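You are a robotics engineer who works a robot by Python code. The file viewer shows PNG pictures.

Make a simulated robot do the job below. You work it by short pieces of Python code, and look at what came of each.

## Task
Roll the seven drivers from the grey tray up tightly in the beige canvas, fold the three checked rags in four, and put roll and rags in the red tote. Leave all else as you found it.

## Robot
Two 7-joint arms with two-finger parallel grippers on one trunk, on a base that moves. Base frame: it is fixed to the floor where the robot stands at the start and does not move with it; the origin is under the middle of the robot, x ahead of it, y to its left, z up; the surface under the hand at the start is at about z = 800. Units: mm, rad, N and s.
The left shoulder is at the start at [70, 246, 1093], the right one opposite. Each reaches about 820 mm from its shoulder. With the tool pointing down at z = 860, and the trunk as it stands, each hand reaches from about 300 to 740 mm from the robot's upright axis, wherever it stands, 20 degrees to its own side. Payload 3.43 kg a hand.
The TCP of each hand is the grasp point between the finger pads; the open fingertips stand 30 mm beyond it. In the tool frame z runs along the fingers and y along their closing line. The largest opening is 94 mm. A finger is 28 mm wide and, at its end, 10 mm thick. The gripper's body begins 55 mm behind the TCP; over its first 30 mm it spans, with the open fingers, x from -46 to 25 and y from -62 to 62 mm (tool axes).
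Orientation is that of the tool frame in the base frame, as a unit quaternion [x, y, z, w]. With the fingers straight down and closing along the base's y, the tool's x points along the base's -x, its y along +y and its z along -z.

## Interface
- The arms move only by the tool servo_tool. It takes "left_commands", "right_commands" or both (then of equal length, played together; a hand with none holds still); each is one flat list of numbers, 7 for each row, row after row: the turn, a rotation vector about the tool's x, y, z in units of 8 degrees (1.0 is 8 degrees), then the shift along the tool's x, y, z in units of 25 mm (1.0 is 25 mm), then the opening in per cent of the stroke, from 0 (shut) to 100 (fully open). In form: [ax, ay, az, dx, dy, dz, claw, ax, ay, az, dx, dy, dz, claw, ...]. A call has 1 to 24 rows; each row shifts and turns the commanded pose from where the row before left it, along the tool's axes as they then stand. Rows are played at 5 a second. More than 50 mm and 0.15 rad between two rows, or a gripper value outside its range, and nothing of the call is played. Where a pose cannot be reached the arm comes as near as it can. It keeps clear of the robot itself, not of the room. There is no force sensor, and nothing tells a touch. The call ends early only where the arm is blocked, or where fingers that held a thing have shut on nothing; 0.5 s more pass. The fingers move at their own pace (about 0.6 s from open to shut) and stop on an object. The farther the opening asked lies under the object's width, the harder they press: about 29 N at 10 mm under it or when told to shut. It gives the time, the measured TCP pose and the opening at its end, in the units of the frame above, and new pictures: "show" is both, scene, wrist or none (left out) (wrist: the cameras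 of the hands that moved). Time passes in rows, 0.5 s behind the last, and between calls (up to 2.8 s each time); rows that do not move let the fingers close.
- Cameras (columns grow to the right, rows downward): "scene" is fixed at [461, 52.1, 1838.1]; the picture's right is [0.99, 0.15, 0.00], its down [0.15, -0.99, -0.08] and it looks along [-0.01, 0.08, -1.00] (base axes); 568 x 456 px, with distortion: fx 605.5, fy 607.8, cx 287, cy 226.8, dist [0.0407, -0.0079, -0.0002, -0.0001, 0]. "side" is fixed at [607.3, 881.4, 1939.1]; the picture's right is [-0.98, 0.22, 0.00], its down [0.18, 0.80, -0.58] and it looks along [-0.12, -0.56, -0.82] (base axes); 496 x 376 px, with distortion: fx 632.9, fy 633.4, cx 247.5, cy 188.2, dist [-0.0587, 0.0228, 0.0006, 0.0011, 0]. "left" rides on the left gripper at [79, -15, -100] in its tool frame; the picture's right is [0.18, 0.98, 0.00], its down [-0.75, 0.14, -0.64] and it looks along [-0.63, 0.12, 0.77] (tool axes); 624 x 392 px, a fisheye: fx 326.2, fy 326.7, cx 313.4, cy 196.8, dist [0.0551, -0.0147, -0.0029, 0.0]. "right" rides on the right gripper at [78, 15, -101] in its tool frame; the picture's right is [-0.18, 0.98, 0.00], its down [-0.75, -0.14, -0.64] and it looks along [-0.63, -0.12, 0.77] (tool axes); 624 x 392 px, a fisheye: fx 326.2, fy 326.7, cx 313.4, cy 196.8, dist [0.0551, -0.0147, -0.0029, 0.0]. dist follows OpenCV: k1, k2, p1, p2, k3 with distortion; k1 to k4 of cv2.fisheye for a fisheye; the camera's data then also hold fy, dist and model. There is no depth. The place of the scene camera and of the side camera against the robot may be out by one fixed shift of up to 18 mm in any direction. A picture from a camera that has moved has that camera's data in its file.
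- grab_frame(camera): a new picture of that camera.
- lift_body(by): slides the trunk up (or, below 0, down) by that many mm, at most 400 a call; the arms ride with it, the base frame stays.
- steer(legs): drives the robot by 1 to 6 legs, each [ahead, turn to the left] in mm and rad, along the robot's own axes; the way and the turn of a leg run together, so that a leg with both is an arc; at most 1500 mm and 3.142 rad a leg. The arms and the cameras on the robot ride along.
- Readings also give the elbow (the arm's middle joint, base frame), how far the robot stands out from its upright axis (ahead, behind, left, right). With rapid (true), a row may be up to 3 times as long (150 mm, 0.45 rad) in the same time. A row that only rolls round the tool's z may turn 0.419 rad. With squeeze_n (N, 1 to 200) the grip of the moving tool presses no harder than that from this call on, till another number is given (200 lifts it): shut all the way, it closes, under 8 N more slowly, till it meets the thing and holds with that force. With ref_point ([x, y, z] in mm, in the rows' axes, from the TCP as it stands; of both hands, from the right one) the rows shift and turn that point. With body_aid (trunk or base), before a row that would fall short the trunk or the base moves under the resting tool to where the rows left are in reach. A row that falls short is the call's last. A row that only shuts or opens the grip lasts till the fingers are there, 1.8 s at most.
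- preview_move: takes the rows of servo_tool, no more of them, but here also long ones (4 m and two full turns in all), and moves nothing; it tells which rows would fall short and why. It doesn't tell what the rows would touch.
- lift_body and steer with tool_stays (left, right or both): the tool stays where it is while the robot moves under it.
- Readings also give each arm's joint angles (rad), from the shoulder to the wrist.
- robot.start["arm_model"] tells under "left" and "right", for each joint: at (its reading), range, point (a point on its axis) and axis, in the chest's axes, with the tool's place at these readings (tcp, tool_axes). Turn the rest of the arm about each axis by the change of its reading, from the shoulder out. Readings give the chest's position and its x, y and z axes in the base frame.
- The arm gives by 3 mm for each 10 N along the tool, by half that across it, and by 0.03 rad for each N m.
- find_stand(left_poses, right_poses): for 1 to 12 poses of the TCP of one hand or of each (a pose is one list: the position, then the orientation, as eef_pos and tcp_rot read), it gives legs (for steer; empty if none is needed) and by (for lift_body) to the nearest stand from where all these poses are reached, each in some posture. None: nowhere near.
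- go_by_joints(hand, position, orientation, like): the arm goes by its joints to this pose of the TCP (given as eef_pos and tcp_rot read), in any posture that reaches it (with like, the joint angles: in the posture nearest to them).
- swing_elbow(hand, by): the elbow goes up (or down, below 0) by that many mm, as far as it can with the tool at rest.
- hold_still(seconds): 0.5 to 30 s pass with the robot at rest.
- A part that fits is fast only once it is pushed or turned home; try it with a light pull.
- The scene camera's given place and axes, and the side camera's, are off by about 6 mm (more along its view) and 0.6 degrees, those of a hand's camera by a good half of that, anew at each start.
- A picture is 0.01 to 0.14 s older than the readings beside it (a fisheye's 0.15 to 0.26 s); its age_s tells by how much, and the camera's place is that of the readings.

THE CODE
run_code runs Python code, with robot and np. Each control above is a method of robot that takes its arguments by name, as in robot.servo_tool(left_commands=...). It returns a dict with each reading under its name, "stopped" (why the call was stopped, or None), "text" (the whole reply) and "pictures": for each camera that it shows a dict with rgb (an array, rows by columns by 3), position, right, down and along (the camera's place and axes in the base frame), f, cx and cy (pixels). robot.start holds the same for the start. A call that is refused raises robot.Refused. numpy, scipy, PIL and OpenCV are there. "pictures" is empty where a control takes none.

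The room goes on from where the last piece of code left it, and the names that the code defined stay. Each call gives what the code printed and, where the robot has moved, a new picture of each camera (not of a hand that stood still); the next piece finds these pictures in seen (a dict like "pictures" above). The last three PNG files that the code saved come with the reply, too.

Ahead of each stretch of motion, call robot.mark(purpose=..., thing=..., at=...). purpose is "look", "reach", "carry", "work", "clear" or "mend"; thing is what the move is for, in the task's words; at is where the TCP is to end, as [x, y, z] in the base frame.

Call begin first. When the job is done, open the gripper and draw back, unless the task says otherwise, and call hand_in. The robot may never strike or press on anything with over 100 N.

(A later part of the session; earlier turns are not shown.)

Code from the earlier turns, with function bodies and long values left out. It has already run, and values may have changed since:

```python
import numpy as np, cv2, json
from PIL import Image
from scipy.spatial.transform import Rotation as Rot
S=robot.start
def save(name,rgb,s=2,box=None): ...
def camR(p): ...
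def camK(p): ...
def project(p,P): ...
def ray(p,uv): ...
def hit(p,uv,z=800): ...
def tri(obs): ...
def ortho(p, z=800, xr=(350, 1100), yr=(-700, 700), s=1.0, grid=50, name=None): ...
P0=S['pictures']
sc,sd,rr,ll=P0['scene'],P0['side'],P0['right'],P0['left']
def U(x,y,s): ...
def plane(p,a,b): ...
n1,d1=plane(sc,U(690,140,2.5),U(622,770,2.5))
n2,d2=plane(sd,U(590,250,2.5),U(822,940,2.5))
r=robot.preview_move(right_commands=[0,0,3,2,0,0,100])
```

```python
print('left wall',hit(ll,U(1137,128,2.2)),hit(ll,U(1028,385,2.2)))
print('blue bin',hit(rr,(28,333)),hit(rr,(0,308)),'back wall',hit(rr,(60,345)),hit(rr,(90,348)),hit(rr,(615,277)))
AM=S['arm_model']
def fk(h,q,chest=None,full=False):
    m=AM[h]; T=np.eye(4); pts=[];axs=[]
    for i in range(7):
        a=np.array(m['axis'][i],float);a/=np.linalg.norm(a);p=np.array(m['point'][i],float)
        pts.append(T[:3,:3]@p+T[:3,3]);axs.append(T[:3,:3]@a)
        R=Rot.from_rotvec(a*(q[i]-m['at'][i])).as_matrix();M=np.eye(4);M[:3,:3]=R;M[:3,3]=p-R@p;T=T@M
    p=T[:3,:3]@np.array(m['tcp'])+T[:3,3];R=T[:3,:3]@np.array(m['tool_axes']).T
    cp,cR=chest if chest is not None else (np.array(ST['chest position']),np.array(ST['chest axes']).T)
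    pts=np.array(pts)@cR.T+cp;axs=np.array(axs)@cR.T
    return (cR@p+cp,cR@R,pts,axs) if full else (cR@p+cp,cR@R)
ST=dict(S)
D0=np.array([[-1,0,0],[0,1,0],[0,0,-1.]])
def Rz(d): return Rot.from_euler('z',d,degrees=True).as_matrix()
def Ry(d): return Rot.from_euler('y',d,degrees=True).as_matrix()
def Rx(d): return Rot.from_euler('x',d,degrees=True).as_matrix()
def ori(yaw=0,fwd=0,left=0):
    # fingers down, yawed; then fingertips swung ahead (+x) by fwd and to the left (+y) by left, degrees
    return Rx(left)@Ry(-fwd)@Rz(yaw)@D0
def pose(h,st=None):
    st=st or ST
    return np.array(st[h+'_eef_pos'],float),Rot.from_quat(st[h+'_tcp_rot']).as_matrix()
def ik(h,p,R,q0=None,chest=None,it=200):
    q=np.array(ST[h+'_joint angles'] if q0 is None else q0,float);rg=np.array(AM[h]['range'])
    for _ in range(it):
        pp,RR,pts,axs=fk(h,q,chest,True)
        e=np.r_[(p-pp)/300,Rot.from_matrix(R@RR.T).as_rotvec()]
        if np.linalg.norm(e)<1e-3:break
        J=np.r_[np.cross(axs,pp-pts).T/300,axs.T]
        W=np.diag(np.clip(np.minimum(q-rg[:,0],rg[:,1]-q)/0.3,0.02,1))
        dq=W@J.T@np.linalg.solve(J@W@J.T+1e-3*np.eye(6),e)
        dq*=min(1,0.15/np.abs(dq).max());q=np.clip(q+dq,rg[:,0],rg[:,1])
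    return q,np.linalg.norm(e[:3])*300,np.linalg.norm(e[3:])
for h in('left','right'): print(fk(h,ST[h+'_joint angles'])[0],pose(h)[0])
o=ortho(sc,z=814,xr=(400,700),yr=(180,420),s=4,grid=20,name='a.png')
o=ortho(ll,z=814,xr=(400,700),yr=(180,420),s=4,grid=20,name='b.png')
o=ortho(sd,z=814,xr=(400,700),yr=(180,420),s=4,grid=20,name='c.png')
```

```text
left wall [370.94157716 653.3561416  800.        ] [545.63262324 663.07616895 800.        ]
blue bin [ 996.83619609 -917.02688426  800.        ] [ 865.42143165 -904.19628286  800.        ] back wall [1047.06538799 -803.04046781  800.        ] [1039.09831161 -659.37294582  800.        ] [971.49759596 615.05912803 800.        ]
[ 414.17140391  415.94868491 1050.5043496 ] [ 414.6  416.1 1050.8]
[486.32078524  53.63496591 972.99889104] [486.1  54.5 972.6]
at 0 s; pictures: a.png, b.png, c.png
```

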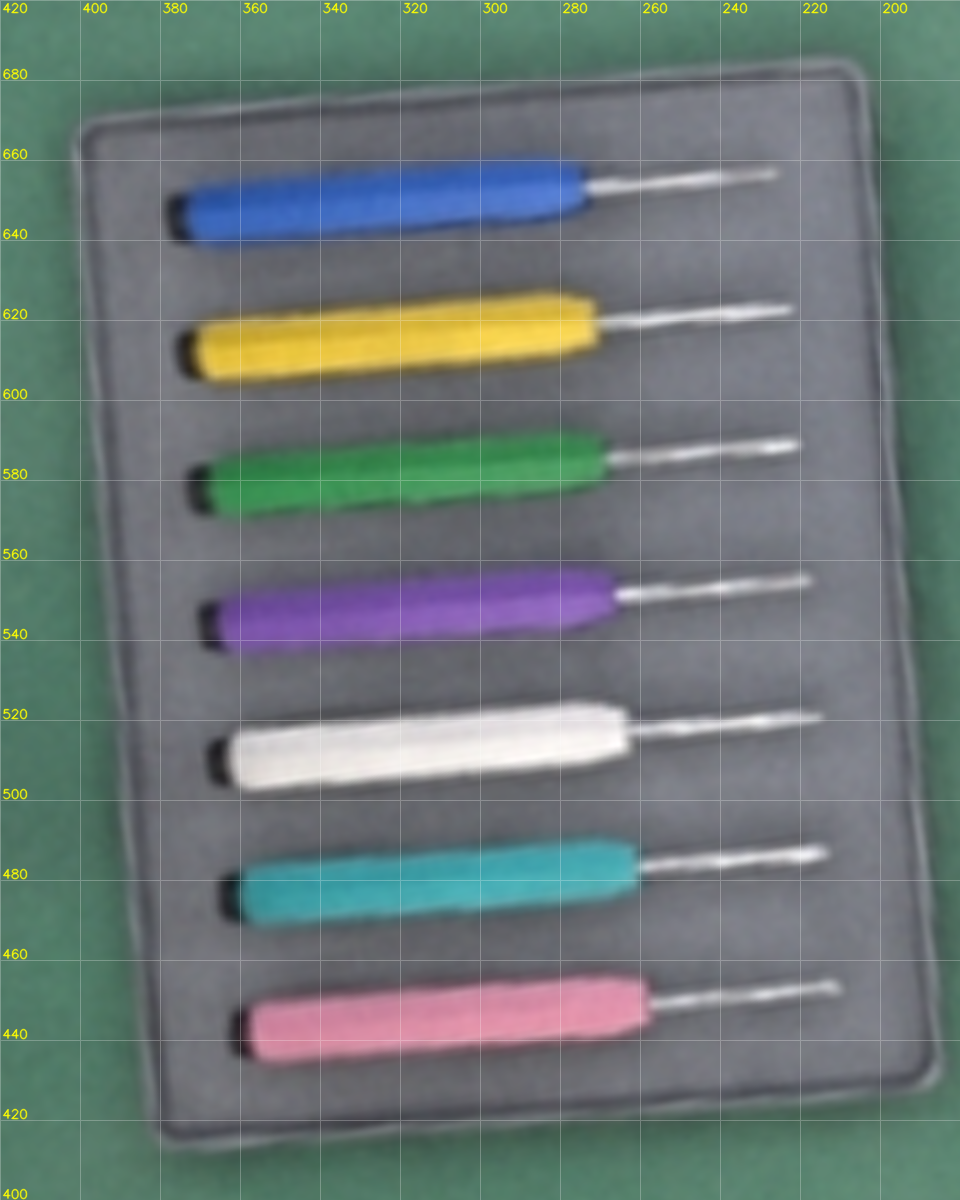

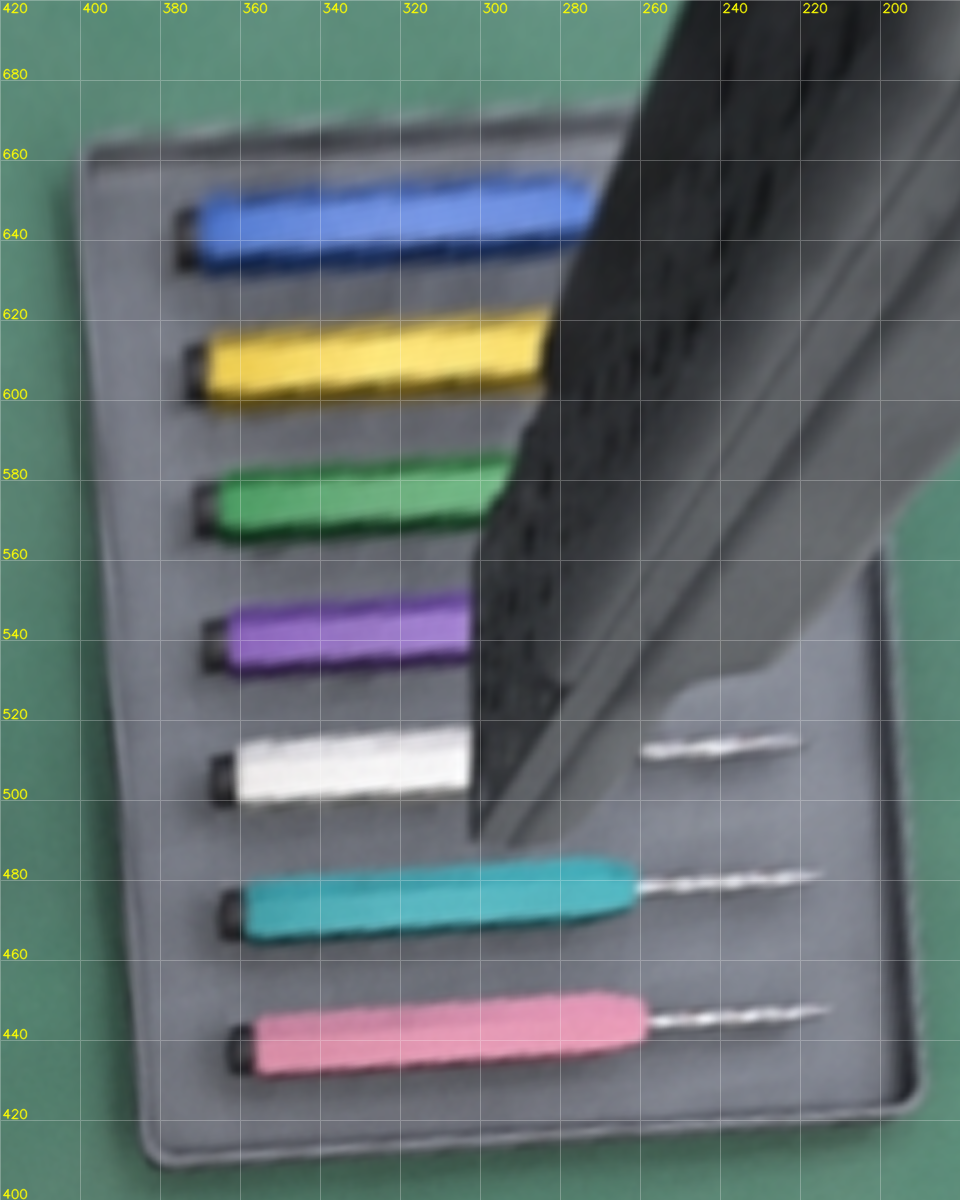

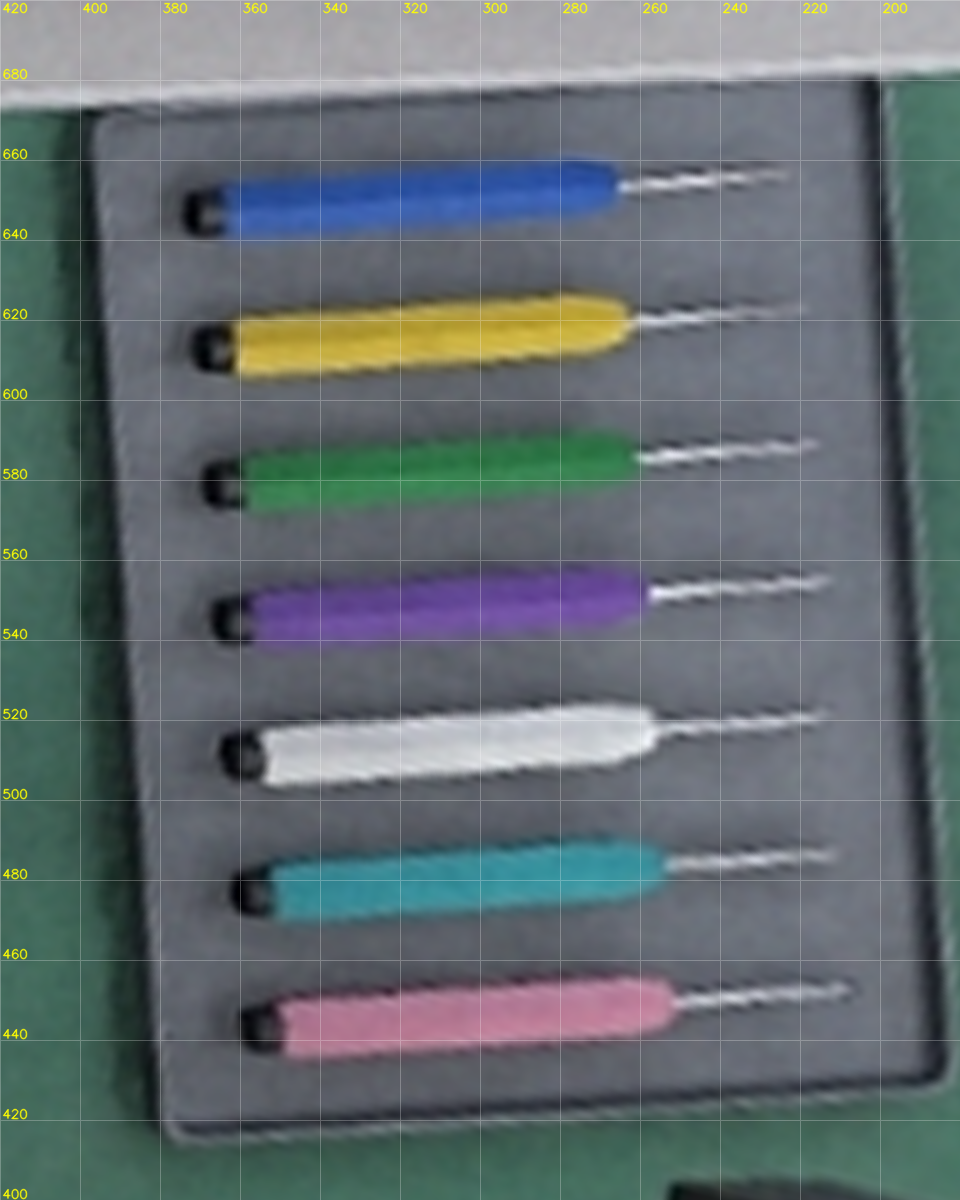

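```python
from scipy.spatial.transform import Slerp
CMD={h:list(pose(h))+[94.0] for h in('left','right')}
def upd(r):
    for k,v in r.items():
        if k not in('pictures','text','stopped'): ST[k]=v
def ang(A,B): return np.linalg.norm(Rot.from_matrix(A.T@B).as_rotvec())
def seg(a,b,n):
    sl=Rot.from_matrix(a[1].T@b[1]).as_rotvec()
    return [(a[0]+(b[0]-a[0])*t,a[1]@Rot.from_rotvec(sl*t).as_matrix(),a[2]+(b[2]-a[2])*t) for t in np.arange(1,n+1)/n]
def W(p=None,R=None,g=None,v=40,n=None,w=0.14): return dict(p=p,R=R,g=g,v=v,n=n,w=w)
def expand(start,wps):
    out=[];a=tuple(start)
    for w in wps:
        b=(a[0] if w['p'] is None else np.array(w['p'],float),a[1] if w['R'] is None else w['R'],a[2] if w['g'] is None else w['g'])
        n=max(w['n'] or 1,int(np.ceil(np.linalg.norm(b[0]-a[0])/(w['v'] if w['n'] is None else 49)-1e-6)),int(np.ceil(ang(a[1],b[1])/w['w']-1e-6)))
        out+=seg(a,b,n);a=b
    return out
def torows(start,ps):
    rows=[];p,R=start[0],start[1]
    for q,Q,g in ps:
        rows+=list(Rot.from_matrix(R.T@Q).as_rotvec()/np.radians(8))+list(R.T@(q-p)/25)+[float(np.clip(g/94*100,0,100))]
        p,R=q,Q
    return [float(x) for x in rows]
def desc(R):
    z=R[:,2];return 'z',np.round(z,3),'y',np.round(R[:,1],3)
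def report(hs=('left','right')):
    for h in hs:
        p,R=pose(h);c=CMD[h]
        print(h,'pos',p,'err',np.round(p-c[0],1),'angerr %.3f'%ang(R,c[1]),'gap',ST[h+'_finger_gap'],'q',ST[h+'_joint angles'],'elbow',ST[h+'_elbow'])
def prev(h,wps):
    st=list(pose(h))+[CMD[h][2]]
    ps=[];a=st
    for w in wps:
        a=(a[0] if w['p'] is None else np.array(w['p'],float),a[1] if w['R'] is None else w['R'],a[2] if w['g'] is None else w['g']);ps.append(a)
    return robot.preview_move(**{h+'_commands':torows(st,ps)})['text']
rng=np.random.default_rng(0)
def sols(h,p,R,n=30,chest=None):
    rg=np.array(AM[h]['range']);out=[]
    for _ in range(n):
        q,e1,e2=ik(h,np.array(p,float),R,rg[:,0]+rng.random(7)*(rg[:,1]-rg[:,0]),chest)
        if e1<1 and e2<0.01: out.append((q,fk(h,q,chest,True)[2][3]))
    return out
for yaw in(0,90,-90):
    print('yaw',yaw)
    for q,e in sorted(sols('right',[445,-110,830],ori(yaw),24),key=lambda t:t[1][2]): print(np.round(q,2),np.round(e))
print('leg',hit(sd,U(665,322,2.5),0),hit(sd,U(605,82,2.5),0),hit(sd,U(885,35,2.5),0))
```

```text
yaw 0
[ 0.61  0.4   2.42  1.93 -1.07 -2.86  2.22] [ 246. -342.  882.]
[ 0.62  0.41  2.42  1.93 -0.5   2.85  2.79] [ 246. -343.  883.]
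[ 0.81  0.56  2.19  1.93  0.08  2.43 -3.  ] [ 269. -381.  929.]
[ 0.81  0.56  2.19  1.93  0.08  2.43 -3.  ] [ 269. -381.  929.]
[ 0.82  0.57  2.19  1.93  0.09  2.43 -3.  ] [ 269. -381.  929.]
[ 0.97  0.64  2.02  1.93 -1.21 -2.22  1.93] [ 282. -398.  963.]
[ 1.42  0.71  1.52  1.93  0.86  1.78 -2.47] [ 306. -413. 1057.]
[ 1.88  0.6   1.03  1.93  1.31  1.35 -2.29] [ 316. -389. 1155.]
[ 2.01  0.52  0.87  1.93 -1.   -1.2   1.54] [ 316. -370. 1189.]
[ 2.52 -0.4   0.18  1.93  0.57 -0.64  0.2 ] [ 248. -128. 1291.]
[ 2.52 -0.4   0.18  1.93  0.57 -0.64  0.2 ] [ 248. -128. 1291.]
[ 2.5  -0.33  0.21  1.93  0.42 -0.61  0.3 ] [ 255. -146. 1294.]
[ 2.46 -0.16  0.31  1.93 -0.   -0.6   0.62] [ 272. -193. 1296.]
[ 2.46 -0.17  0.3   1.93  2.86  0.6  -2.85] [ 271. -189. 1296.]
yaw 90
[ 0.61  0.4   2.42  1.93 -1.07 -2.86  0.65] [ 245. -342.  881.]
[ 0.61  0.4   2.42  1.93 -1.07 -2.86  0.65] [ 245. -342.  881.]
[ 0.61  0.4   2.42  1.93 -1.07 -2.86  0.65] [ 245. -342.  881.]
[ 0.66  0.45  2.36  1.93 -0.3   2.71  1.39] [ 252. -354.  894.]
[ 0.7   0.49  2.31  1.93 -0.18  2.62  1.5 ] [ 257. -363.  903.]
[ 1.09  0.68  1.89  1.93 -1.21 -2.1   0.31] [ 289. -406.  988.]
[1.12 0.69 1.85 1.93 0.55 2.06 2.06] [ 292. -408.  996.]
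[ 2.3   0.19  0.53  1.93 -0.66 -0.8  -0.38] [ 300. -286. 1266.]
[2.35 0.11 0.47 1.93 2.22 0.73 2.28] [ 295. -266. 1277.]
[ 2.46 -0.17  0.3   1.93  2.86  0.6   1.86] [ 271. -189. 1296.]
[ 2.46 -0.17  0.3   1.93  2.86  0.6   1.86] [ 271. -189. 1296.]
yaw -90
[ 0.61  0.4   2.42  1.93 -1.07 -2.86 -2.49] [ 245. -342.  882.]
[ 0.76  0.53  2.25  1.93 -0.04  2.52 -1.53] [ 263. -373.  916.]
[ 0.76  0.53  2.25  1.93 -0.03  2.51 -1.52] [ 264. -373.  917.]
[ 0.76  0.53  2.25  1.93 -0.03  2.51 -1.52] [ 264. -373.  917.]
[ 0.81  0.57  2.19  1.93  0.08  2.43 -1.43] [ 269. -381.  929.]
[ 1.02  0.66  1.96  1.93  0.42  2.17 -1.18] [ 285. -402.  974.]
[ 1.43  0.71  1.52  1.93  0.86  1.78 -0.89] [ 306. -413. 1057.]
[ 1.86  0.61  1.04  1.93  1.29  1.37 -0.72] [ 316. -391. 1151.]
[ 2.02  0.51  0.86  1.93  1.49  1.19 -0.69] [ 315. -368. 1191.]
[ 2.04  0.5   0.84  1.93  1.51  1.17 -0.69] [ 315. -365. 1195.]
[ 2.11  0.44  0.76  1.93  1.62  1.08 -0.69] [ 313. -351. 1214.]
[ 2.14  0.4   0.72  1.93 -0.9  -1.03  3.  ] [ 312. -342. 1223.]
[ 2.34  0.12  0.47  1.93 -0.54 -0.74  2.66] [ 295. -266. 1277.]
[ 2.52 -0.4   0.18  1.93  0.57 -0.64  1.77] [ 248. -128. 1291.]
[ 2.52 -0.4   0.18  1.93  0.58 -0.64  1.77] [ 248. -128. 1291.]
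[ 2.52 -0.4   0.18  1.93  0.58 -0.64  1.77] [ 248. -128. 1291.]
[ 2.52 -0.4   0.18  1.93  0.57 -0.64  1.77] [ 248. -129. 1291.]
[ 2.46 -0.17  0.3   1.93  2.86  0.6  -1.27] [ 271. -190. 1296.]
leg [ 176.77474301 -721.27701055    0.        ] [  149.86612103 -1302.44426691     0.        ] [ -390.01488335 -1318.44750924     0.        ]
at 0 s; pictures: none, as the robot has not moved
```

```python
LOG=[]
def move(left=None,right=None,show='none',base='meas',quiet=False,**kw):
    ps={};st={}
    for h,w in(('left',left),('right',right)):
        if w is None: continue
        st[h]=(list(pose(h))+[CMD[h][2]]) if base=='meas' else list(CMD[h])
        ps[h]=expand(CMD[h] if np.linalg.norm(CMD[h][0]-st[h][0])<8 else st[h],w) if isinstance(w[0],dict) else list(w)
    n=max(len(v) for v in ps.values())
    for h in ps: ps[h]+= [ps[h][-1]]*(n-len(ps[h]))
    rows={h:torows(st[h],ps[h]) for h in ps}
    k=int(np.ceil(n/24));cuts=[int(round(i*n/k)) for i in range(k+1)]
    for a,b in zip(cuts[:-1],cuts[1:]):
        r=robot.servo_tool(**{h+'_commands':rows[h][a*7:b*7] for h in ps},show=show if b==n else 'none',**kw)
        upd(r);LOG.append(r['text'])
        for h in ps: CMD[h]=list(ps[h][b-1])
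        if r['stopped']:
            print('STOPPED',r['stopped']);print(r['text'])
            for h in ps: CMD[h][0],CMD[h][1]=pose(h)
            break
    if not quiet: print('rows',n,'t',ST['t']);report(list(ps))
    return r
Rpick=ori(-90+4.3)
Rlook=ori(-80,0,-35)
print(prev('right',[W([440,-270,1040],Rlook)]))
print(prev('left',[W([443,304,890],Rpick)]))
robot.mark(purpose='reach',thing='pink driver in the grey tray (right hand clears the canvas)',at=[443,304,890])
r=move(left=[W([443,304,890],Rpick,27,n=13)],right=[W([440,-270,1040],Rlook,n=13)])
print(r['text'])
```

```text
every row is in reach
every row is in reach
rows 13 t 3.2
left pos [443.2 303.6 890.4] err [ 0.2 -0.4  0.4] angerr 0.007 gap 27.4 q [2.121, 1.211, 0.923, 2.042, -0.962, -1.646, -0.241] elbow [185.0, 509.0, 1142.0]
right pos [ 439.3 -269.8 1040.2] err [-0.7  0.2  0.2] angerr 0.004 gap 94.1 q [2.8, 0.328, 0.452, 1.986, 1.613, 1.73, -1.475] elbow [189.0, -327.0, 1346.0]
t: 3.2
left_eef_pos: [443.2, 303.6, 890.4]
left_tcp_rot: [0.679, 0.734, -0.003, -0.001]
left_finger_gap: 27.4
left_joint angles: [2.121, 1.211, 0.923, 2.042, -0.962, -1.646, -0.241]
left_elbow: [185.0, 509.0, 1142.0]
right_eef_pos: [439.3, -269.8, 1040.2]
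right_tcp_rot: [0.612, 0.731, -0.229, 0.194]
right_finger_gap: 94.1
right_joint angles: [2.8, 0.328, 0.452, 1.986, 1.613, 1.73, -1.475]
right_elbow: [189.0, -327.0, 1346.0]
left joints allow a turn about the tool's z of: [2.793, -4.887]
right joints allow a turn about the tool's z of: [4.712, -1.396]
trunk travel left (down, up): [-673.0, 167.0]
robot x, y, heading: [-1.7, 0.8, -0.002]
stands out: [500.0, 270.0, 580.0, 400.0]
chest position: [0.2, 0.2, 1092.8]
chest axes: [[1.0, 0.0, -0.0002], [0.0, 1.0, -0.0002], [0.0002, 0.0002, 1.0]]
at 3 s; pictures: scene, right, left, side
```

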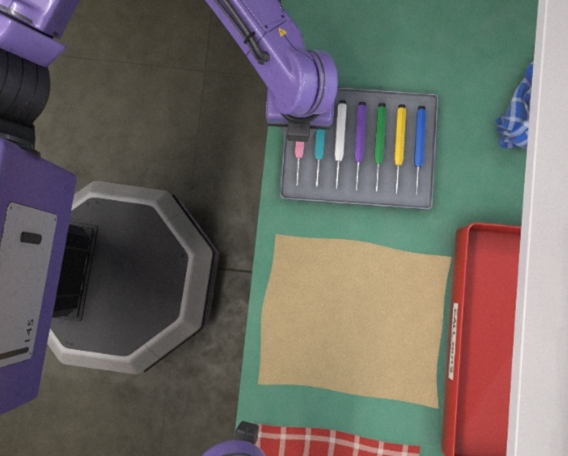

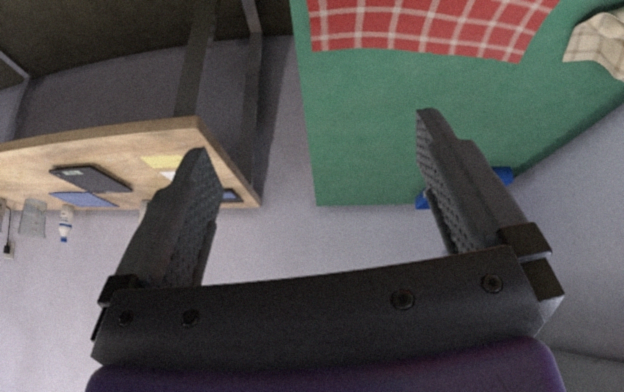

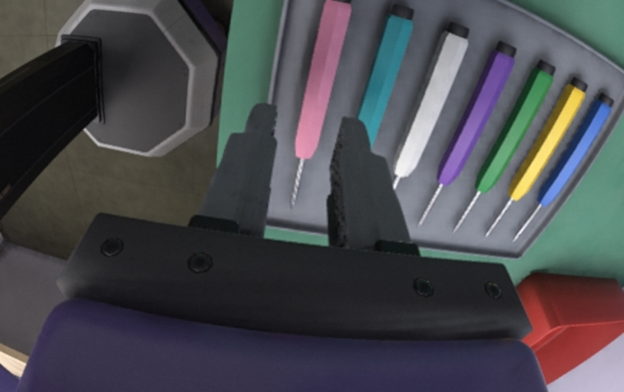

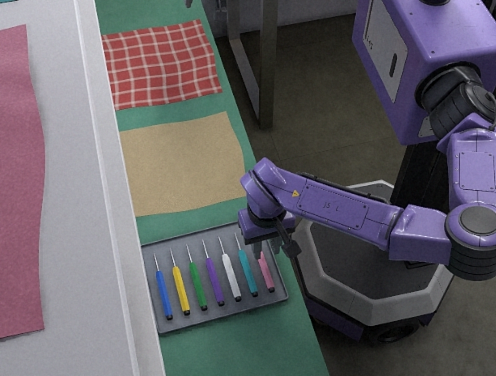

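```python
P1={k:dict(v) for k,v in seen.items()}
ST1=dict(ST)
def overlay_f(p,h,st,s=3,box=None,name='a.png',extra=()):
    im=cv2.resize(np.ascontiguousarray(p['rgb']),None,fx=s,fy=s,interpolation=cv2.INTER_CUBIC)
    t,R=pose(h,st);g=st[h+'_finger_gap']/2
    pts=[t+R@np.array([x,sg*y,30]) for sg in(1,-1) for x in(-14,14) for y in(g,g+10)]+list(extra)
    for u,v in project(p,pts): cv2.circle(im,(int((u+.5)*s),int((v+.5)*s)),3,(255,0,0),-1)
    if box: im=im[box[1]*s:box[3]*s,box[0]*s:box[2]*s]
    Image.fromarray(im).save(name)
overlay_f(P1['left'],'left',ST1,4,(230,0,624,260))
ortho(P1['left'],z=812,xr=(400,700),yr=(180,420),s=4,grid=20,name='b.png')
save('c.png',P1['right']['rgb'],6,(500,0,624,110))
```

```text
at 3 s; pictures: a.png, b.png, c.png
```

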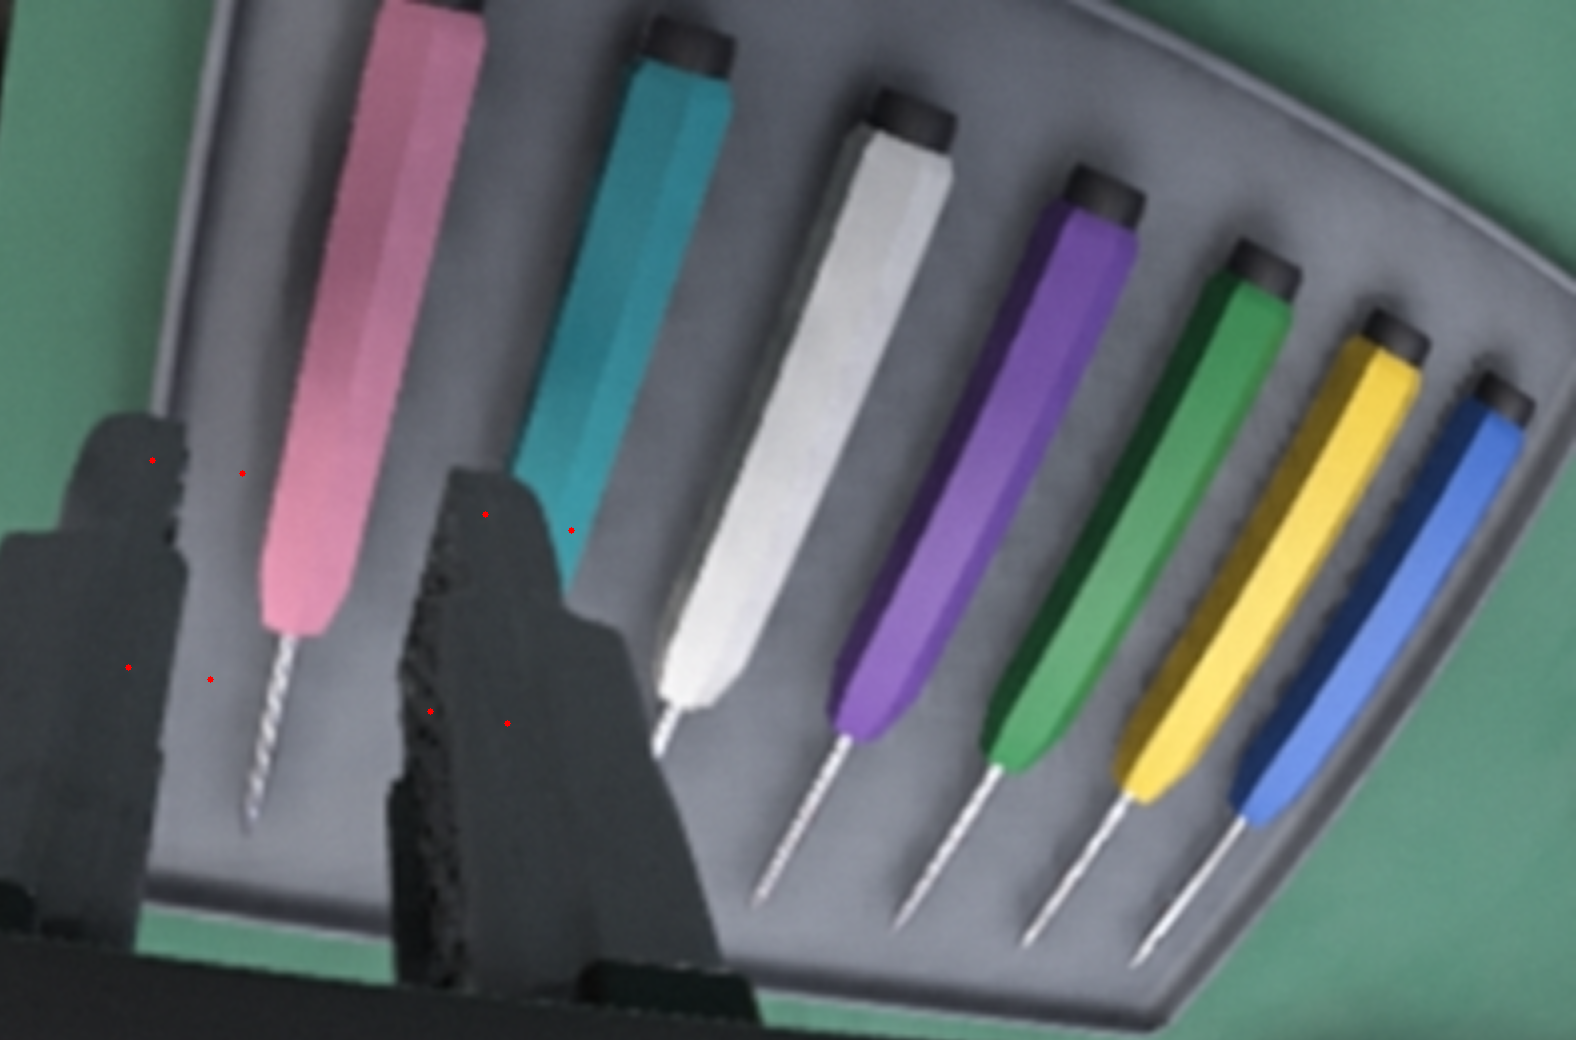

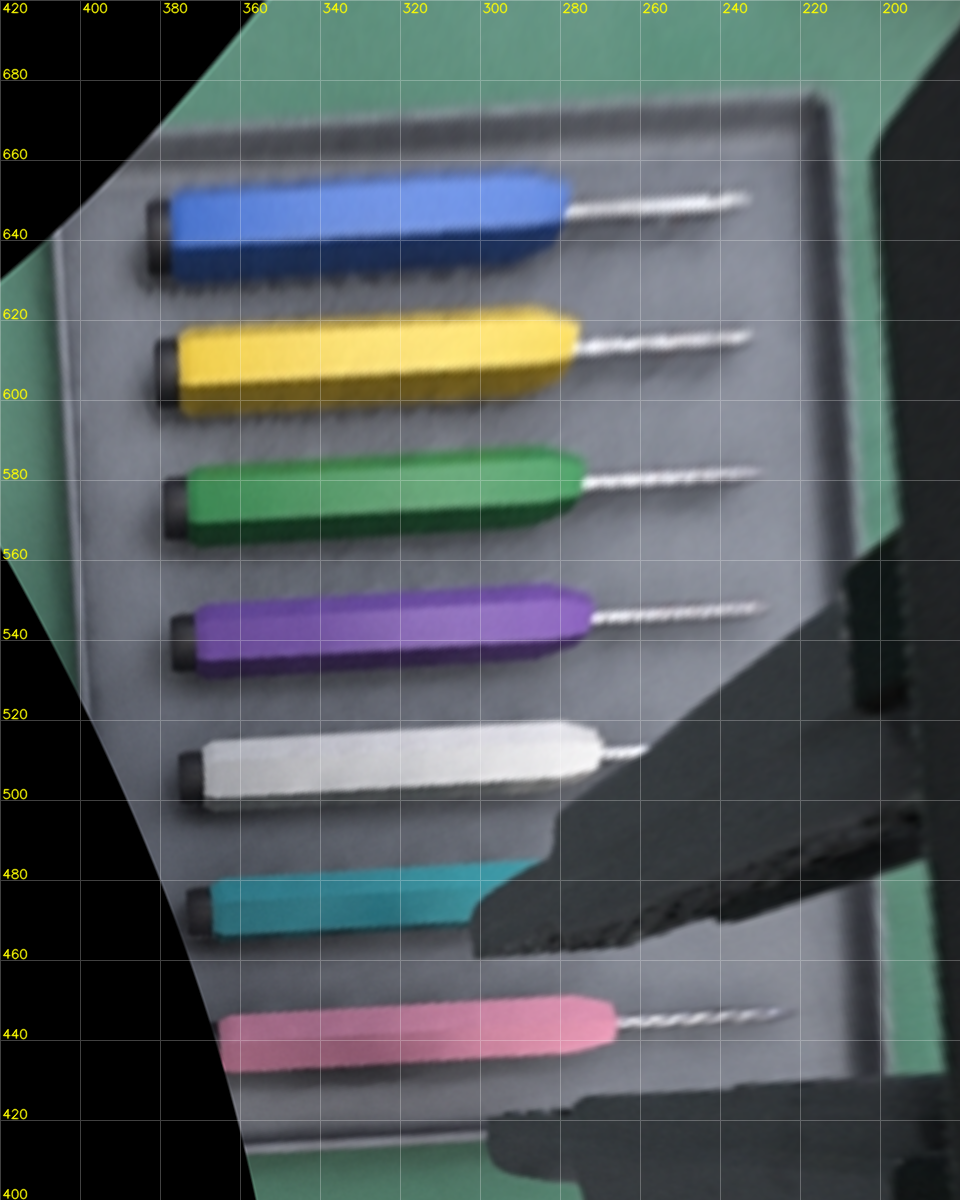

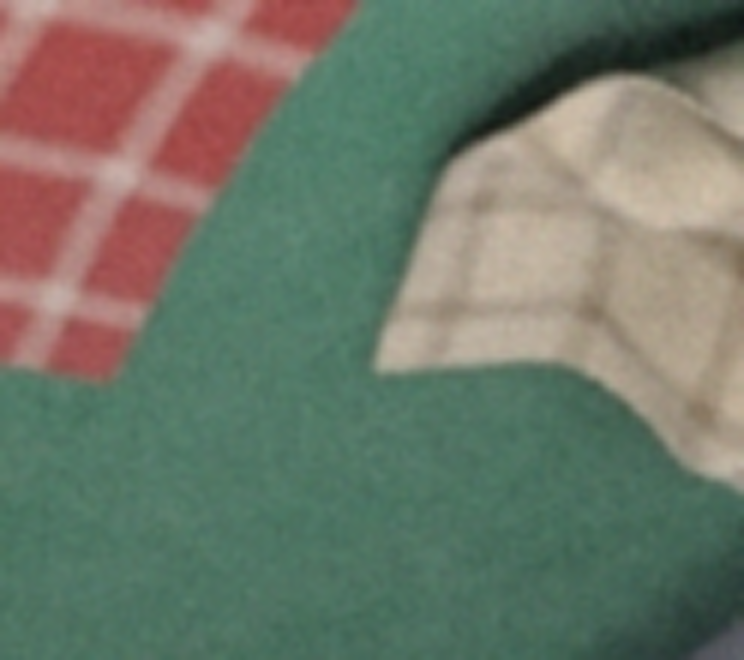

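```python
from scipy.optimize import least_squares
CAL={k:np.zeros(6) for k in('scene','side','left','right')}
def fix(p,name,c=None):
    c=CAL[name] if c is None else c
    Rc=camR(p); q=dict(p)
    q['position']=p['position']+Rc.T@c[:3]
    R2=Rot.from_rotvec(c[3:]).as_matrix()@Rc
    q['right'],q['down'],q['along']=R2
    return q
OBS=[] # (camname,pic,pointname,uv,sigma)
def addo(n,p,d,conv,sig=0.7):
    for k,v in d.items(): OBS.append((n,p,k,np.array(conv(v),float),sig))
oz=lambda p,z:(lambda v:project(p,[v[0],v[1],z])[0])
addo('scene',sc,dict(t6=(657,225.5),t5=(622.7,221.5),t4=(589,220),t3=(555,217),t2=(521,214.3),t1=(487,212.7),t0=(453.3,209.7),j6=(653,274),j5=(619.3,271),j4=(585.3,268.3),j3=(551.3,266),j2=(517.3,263),j1=(483.3,260.5),j0=(449.2,257.8)),oz(sc,814),0.5)
addo('side',sd,dict(t6=(656.5,223),t5=(622.7,218.5),t4=(589.2,215),t3=(555.3,212),t2=(521,212.5),t1=(486.3,211),t0=(452.7,207.5)),oz(sd,814),0.8)
addo('left',ll,dict(t0=(447.7,212),t1=(481.3,214),t2=(515,219),j0=(444.5,258),j1=(478.3,261)),oz(ll,814),1.0)
addo('left',P1['left'],dict(t0=(246,832),t3=(754,907),t4=(894,930),t5=(1023,946),t6=(1133,966),j0=(289,633),j2=(673,705),j3=(846,736),j4=(997,766),j5=(1128,795),j6=(1243,817)),lambda v:np.array(U(*v,4))+(230,0),1.2)
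addo('right',rr,dict(t0=(1103,14),t1=(1105,100),t2=(1105,180),t3=(1102,253),t4=(1097,319),t5=(1093,378),j0=(1208,10),j1=(1205,91),j2=(1199,168),j3=(1193,239),j4=(1186,304),j5=(1176,363),j6=(1168,413),cFL=(902,539),cFR=(497,597),cNR=(243,138),cRNL=(138,174),cRFR=(124,610)),lambda v:U(*v,2.2),1.2)
addo('scene',sc,dict(cNL=(690,585),cFL=(1128,641),cFR=(1096,1020)),lambda v:U(*v,2.5),0.6)
addo('side',sd,dict(cNL=(628,488)),lambda v:U(*v,2.5),0.6)
addo('left',ll,dict(cNL=(155,70),cFR=(12,436)),lambda v:U(*v,2.2),1.2)
addo('scene',P1['scene'],dict(cNR=(258,383.5)),lambda v:v,0.9)
addo('side',P1['side'],dict(cNR=(226,112),cRNL=(222,93),cRNR=(200,19)),lambda v:v,0.9)
addo('right',P1['right'],dict(cRNR=(312,52),cRFR=(519.3,63.2)),lambda v:v,1.2)
FO=[] # fingertip corners: cam,pic,state,sx,sy,uv
for n,p,st,d,cv in[('left',P1['left'],ST1,{(1,-1):(186,420),(1,1):(450,467),(-1,1):(398,668)},lambda v:np.array(U(*v,4))+(230,0)),
  ('left',ll,S,{(1,-1):(442,212),(1,1):(908,290),(-1,1):(869,388)},lambda v:U(*v,2.2)),
  ('right',rr,S,{(1,-1):(449,324),(-1,-1):(493,420),(1,1):(917,243)},lambda v:U(*v,2.2))]:
    for (sx,sy),v in d.items(): FO.append((n,p,st,sx,sy,np.array(cv(v),float)))
def BA(verbose=True):
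    names=sorted({o[2] for o in OBS});cams=list(CAL)
    X0=np.array([hit(*[(o[1],o[3]) for o in OBS if o[2]==n][0],801 if n[0]=='c' else 812) for n in names])
    def un(x): return {c:x[6*i:6*i+6]*[1,1,1,.01,.01,.01] for i,c in enumerate(cams)},x[24:29],dict(zip(names,x[29:].reshape(-1,3)))
    def res(x):
        C,e,X=un(x);r=[]
        for n,p,k,uv,s in OBS: r+=list((project(fix(p,n,C[n]),X[k])[0]-uv)/s)
        for n,p,st,sx,sy,uv in FO:
            t,R=pose(n,st);r+=list((project(fix(p,n,C[n]),t+R@[sx*e[0],sy*(st[n+'_finger_gap']/2+e[1]),30+e[2]])[0]-uv)/1.2)
        for c in cams: r+=list(C[c][:3]/(10 if c in('scene','side') else 3.5))+list(C[c][3:]/(0.01 if c in('scene','side') else 0.007))
        r+=[(e[0]-14)/1.5,e[1]/1,e[2]/0.7]
        for k in names:
            if k[0]=='c': r.append((X[k][2]-e[3])/0.5)
            elif k[0] in 'tj': r.append((X[k][2]-e[4])/0.3)
        return np.array(r)
    s=least_squares(res,np.r_[np.zeros(24),14,0,0,801,812,X0.ravel()],loss='soft_l1')
    C,e,X=un(s.x);CAL.update(C)
    cov=np.linalg.inv(s.jac.T@s.jac)
    print('rms',np.sqrt(np.mean(s.fun**2)),'e',np.round(e,2),'sd',np.round(np.sqrt(np.diag(cov))[24:29],2))
    for c in cams: print(c,np.round(C[c][:3],1),np.round(np.degrees(C[c][3:]),2))
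    if verbose:
        for k in names: print(k,np.round(X[k],1))
    return X
X=BA()
```

```text
rms 0.5617607618690563 e [ 1.3570e+01  1.4700e+00 -1.7000e-01  8.0164e+02  8.1258e+02] sd [0.32 0.4  0.71 2.5  1.58]
scene [ 0.8 -4.   6.3] [-0.01  0.01 -0.51]
side [ 0.8  6.9 -3.5] [-0.02 -0.03 -0.11]
left [5.2 6.1 1.9] [-0.13  0.16  0.15]
right [ 0.8 -2.7  3. ] [ 0.03  0.18 -0.19]
cFL [730.1 132.6 801.6]
cFR [ 738.  -118.6  801.7]
cNL [430.5 128.1 801.6]
cNR [ 436.8 -122.9  801.7]
cRFR [ 724.2 -467.4  801.6]
cRNL [ 432.3 -186.2  801.6]
cRNR [ 437.2 -471.2  801.6]
j0 [450.4 261.3 812.7]
j1 [484.4 263.9 812.6]
j2 [518.  265.3 812.6]
j3 [552.  268.1 812.6]
j4 [585.8 270.4 812.6]
j5 [619.7 272.6 812.6]
j6 [653.1 275.6 812.6]
t0 [453.6 214.2 812.5]
t1 [487.3 216.4 812.6]
t2 [521.4 218.5 812.5]
t3 [555.4 220.6 812.5]
t4 [589.2 223.  812.5]
t5 [622.8 225.4 812.5]
t6 [657.  228.  812.6]
at 3 s; pictures: none, as the robot has not moved
```

```python
u=np.array([-0.068,0.9977,0])
G=[X['j%d'%i]+48*u for i in range(7)]
Rpick=ori(-90+3.9)
def xyz(p,z): return [float(p[0]),float(p[1]),float(z)]
g=G[0];print(g)
robot.mark(purpose='reach',thing='pink driver',at=xyz(g,837.5))
move(left=[W(xyz(g,858),Rpick,26,n=2),W(xyz(g,843),n=1),W(xyz(g,837.5),n=1),W(n=1)])
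move(left=[W(g=5,n=1)])
Rput=ori(-90+1.6)
robot.mark(purpose='carry',thing='pink driver to the canvas',at=[575,22,836])
move(left=[W(xyz(g,862),n=1),W([g[0]+8,g[1]-20,885],n=1),W([565,45,880],Rput,v=42),W([575,22,860],n=2)])
```

```text
[447.15954404 309.23712273 812.65462576]
rows 5 t 4.5
left pos [447.3 309.5 837.9] err [0.1 0.3 0.4] angerr 0.006 gap 27.4 q [2.016, 1.19, 0.878, 2.007, -1.108, -1.484, -0.319] elbow [194.0, 507.0, 1131.0]
rows 1 t 5.3
left pos [447.4 309.2 837.6] err [ 0.2 -0.   0.1] angerr 0.004 gap 15.0 q [2.016, 1.183, 0.876, 2.005, -1.112, -1.484, -0.312] elbow [196.0, 506.0, 1132.0]
rows 11 t 8.0
left pos [573.8  21.2 857.5] err [-1.2 -0.8 -2.5] angerr 0.009 gap 15.0 q [1.768, 0.141, 1.117, 1.166, -0.768, -1.52, -0.178] elbow [357.0, 261.0, 1137.0]
at 8 s; pictures: scene, left, side
```

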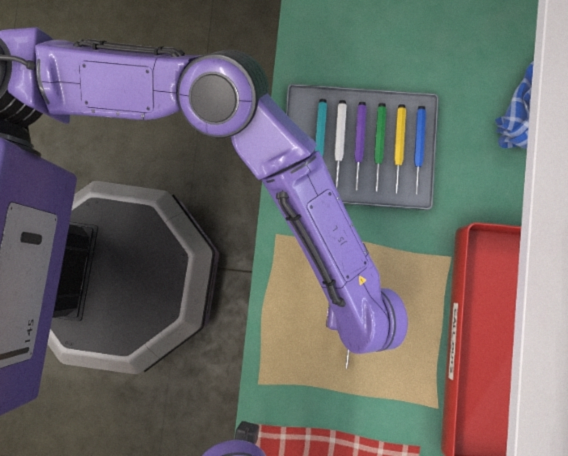

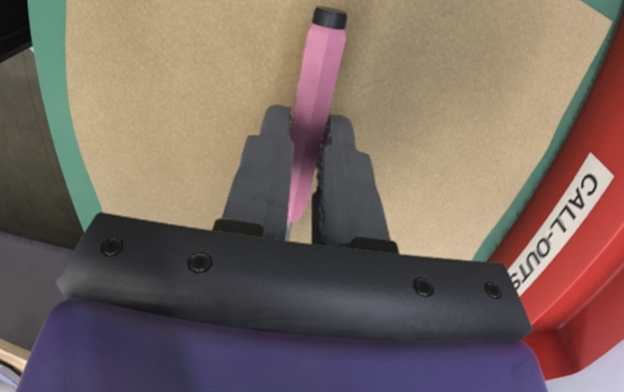

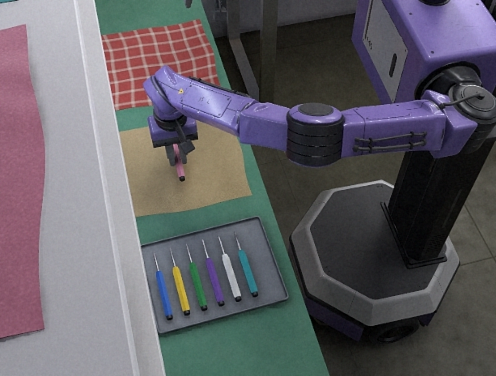

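```python
def sync(cam='scene'):
    r=robot.grab_frame(camera=cam);upd(r);return r
r=sync();print(r['text'][:300]);report(['left'])
move(left=[W([575,22,843],n=1),W([575,22,835.5],n=1),W(n=1)])
```

```text
taken
left pos [573.8  21.2 857.5] err [-1.2 -0.8 -2.5] angerr 0.009 gap 15.0 q [1.768, 0.141, 1.117, 1.166, -0.768, -1.52, -0.178] elbow [357.0, 261.0, 1137.0]
rows 3 t 9.0
left pos [575.5  21.8 835.5] err [ 0.5 -0.2  0. ] angerr 0.002 gap 15.0 q [1.731, 0.133, 1.1, 1.147, -0.799, -1.468, -0.206] elbow [359.0, 259.0, 1125.0]
at 9 s; pictures: scene, left, side
```

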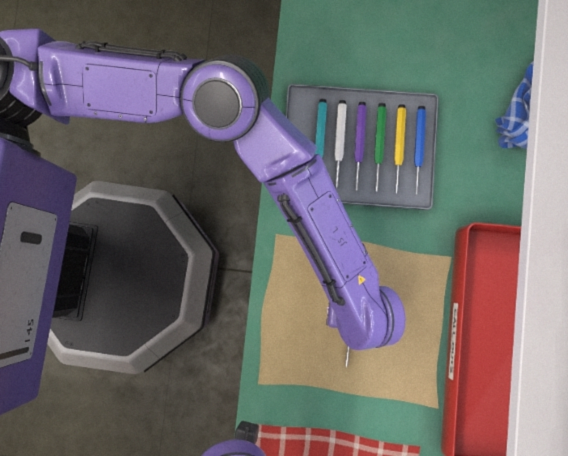

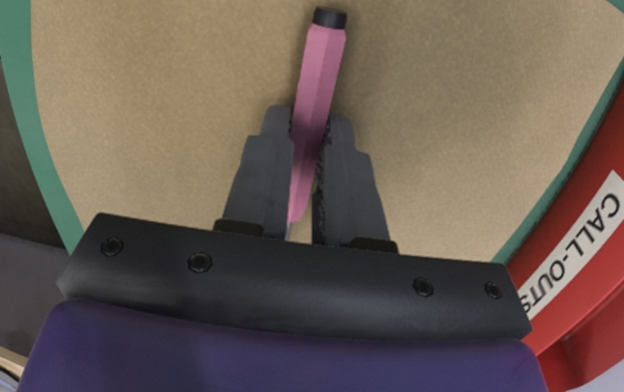

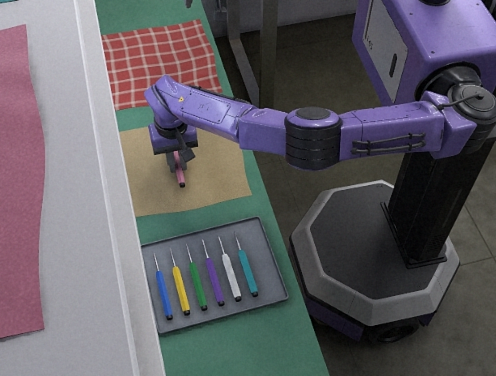

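```python
names=['pink','teal','white','purple','green','yellow','blue']
def fetch(i,up):
    g=G[i]+np.array([-1,0,0])
    robot.mark(purpose='reach',thing=names[i]+' driver',at=xyz(g,837.5))
    a=up[-1]['p']
    move(left=up+[W([g[0]+0.15*(a[0]-g[0]),g[1]-35,885],Rpick,24,v=46),W(xyz(g,866),n=1),W(xyz(g,850),n=1),W(xyz(g,841),n=1),W(xyz(g,837.5),n=1),W(n=1)],quiet=True)
    report(['left'])
    move(left=[W(g=5,n=1)],quiet=True);print('gap',ST['left_finger_gap'])
    return g
robot.mark(purpose='clear',thing='pink driver',at=[572,30,880])
move(left=[W(g=24,n=1)],quiet=True)
r=move(left=[W([575,22,855],n=1),W([570,40,882],n=1)],show='wrist',quiet=True)
pa=fix(r['pictures']['left'],'left')
g=fetch(1,[W([562,75,890],n=1)])
Rt=Rz(1.6)@ori(-90,30)
def tcp_for(c,R,e=24.9): return np.array(c,float)-e*R[:,2]
t=tcp_for([559,21.5,835],Rt)
print(prev('left',[W(tcp_for([559,21.5,816],Rt),Rt)]))
robot.mark(purpose='carry',thing='teal driver to the canvas',at=list(tcp_for([559,21.5,816],Rt)))
move(left=[W(xyz(g,862),n=1),W([g[0]+5,g[1]-20,885],n=1),W([t[0]-3,45,878],Rt,v=42),W(t,n=2)])
ortho(pa,z=809,xr=(500,650),yr=(-100,100),s=4,grid=20,name='a.png');
```

```text
left pos [480.7 311.7 837. ] err [ 0.6 -0.1 -0.5] angerr 0.005 gap 24.0 q [1.943, 1.098, 0.941, 1.862, -1.059, -1.475, -0.384] elbow [219.0, 493.0, 1133.0]
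gap 15.0
every row is in reach
rows 11 t 17.0
left pos [545.8  20.6 856.9] err [-0.8 -0.6  0.3] angerr 0.002 gap 15.0 q [1.859, 0.295, 1.061, 1.737, -1.58, -1.264, 0.4] elbow [347.0, 306.0, 1161.0]
at 17 s; pictures: scene, left, side, a.png
```

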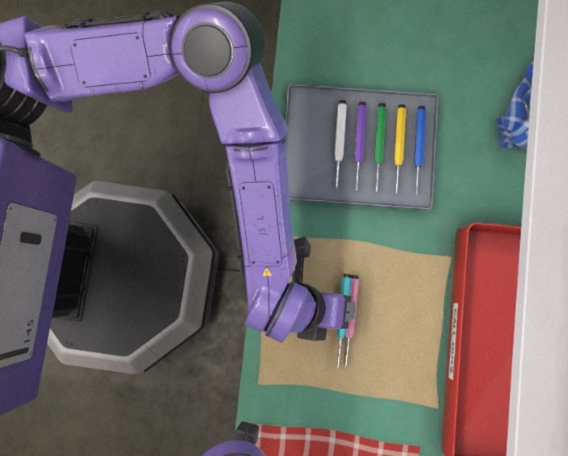

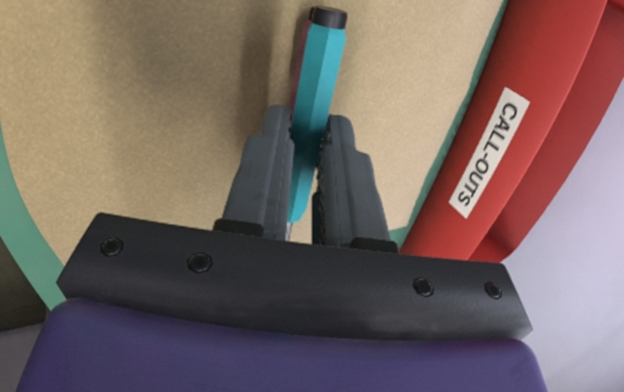

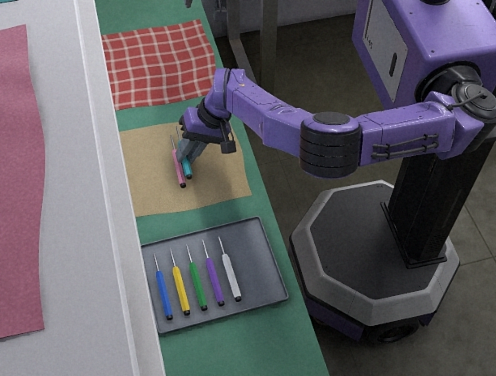

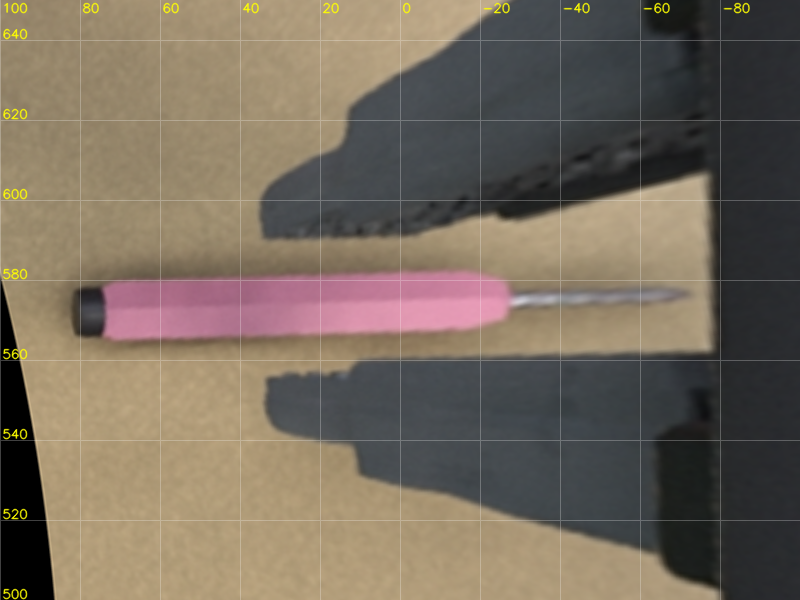

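```python
def put(c,R,nm,op=24):
    t=tcp_for(c,R)
    move(left=[W(t+[0,0,6],R,n=1),W(t,n=1),W(n=1)])
    robot.mark(purpose='clear',thing=nm+' driver',at=list(t+[-10,18,45]))
    move(left=[W(g=op,n=1)],quiet=True)
    r=move(left=[W(t-12*R[:,2]+[0,0,8],n=1),W(t+[-10,18,45],n=1)],show='both',quiet=True)
    return r
r=put([557.5,21.5,818],Rt,'teal')
pa=fix(r['pictures']['left'],'left')
ortho(pa,z=809,xr=(500,650),yr=(-100,100),s=4,grid=20,name='a.png');
```

```text
rows 3 t 17.9
left pos [545.2  21.6 839.8] err [0.1 0.4 0.2] angerr 0.002 gap 15.0 q [1.834, 0.283, 1.038, 1.728, -1.621, -1.236, 0.415] elbow [349.0, 303.0, 1154.0]
at 19 s; pictures: scene, left, side, a.png
```

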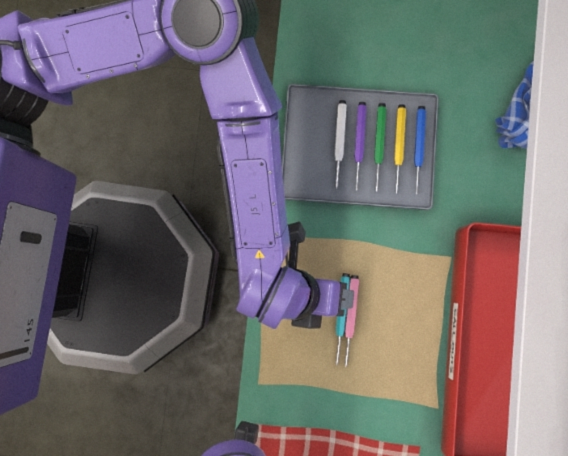

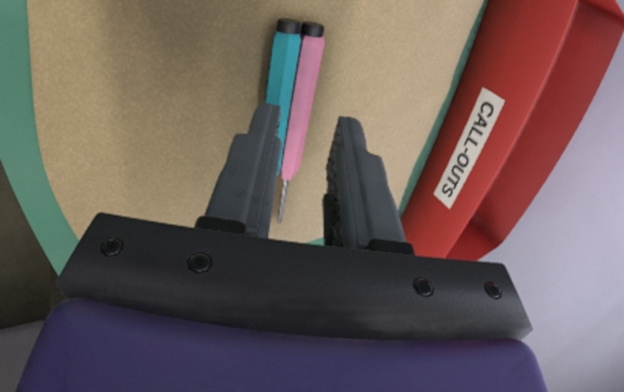

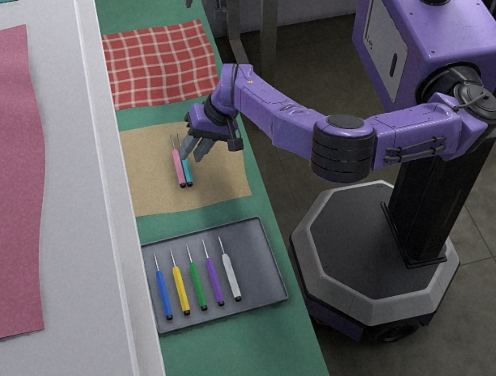

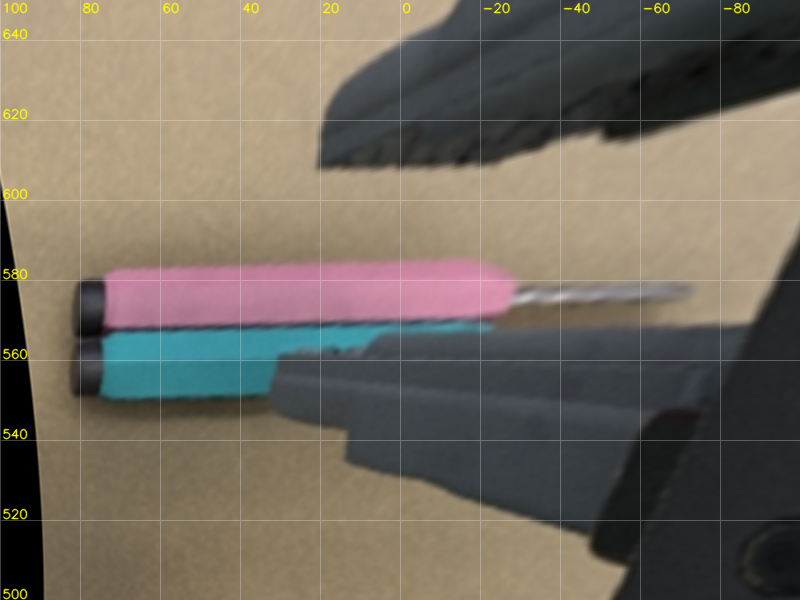

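```python
def bring(i,c,R,zc=880):
    p=CMD['left'][0]
    g=fetch(i,[W([p[0]+0.12*(G[i][0]-p[0]),p[1]+38,p[2]+5],n=1)])
    t=tcp_for(c,R)
    robot.mark(purpose='carry',thing=names[i]+' driver to the canvas',at=list(t))
    move(left=[W(xyz(g,862),n=1),W([g[0]+0.08*(t[0]-g[0]),g[1]-20,885],n=1),W([t[0],48,max(zc,t[2]+34)],R,v=42),W(t+[0,6,18],n=1),W(t+[0,0,6],n=1),W(t,n=1),W(n=1)])
    assert 12<ST['left_finger_gap']<19
    robot.mark(purpose='clear',thing=names[i]+' driver',at=list(t+[-10,18,45]))
    move(left=[W(g=24,n=1)],quiet=True)
    return move(left=[W(t-12*R[:,2]+[0,0,8],n=1),W(t+[-10,18,45],n=1)],quiet=True)
bring(2,[542,21,818],Rt)
pa=fix(robot.grab_frame(camera='left')['pictures']['left'],'left')
ortho(pa,z=809,xr=(500,650),yr=(-100,100),s=4,grid=20,name='a.png');
```

```text
left pos [512.3 313.2 837.7] err [-1.4  0.   0.2] angerr 0.007 gap 24.0 q [1.918, 1.004, 0.951, 1.724, -1.007, -1.461, -0.438] elbow [241.0, 477.0, 1137.0]
gap 15.0
rows 12 t 25.5
left pos [530.4  20.9 839.2] err [ 0.8  0.2 -0.4] angerr 0.008 gap 15.0 q [1.857, 0.283, 1.021, 1.784, -1.634, -1.244, 0.482] elbow [348.0, 303.0, 1160.0]
at 27 s; pictures: scene, left, side, a.png
```

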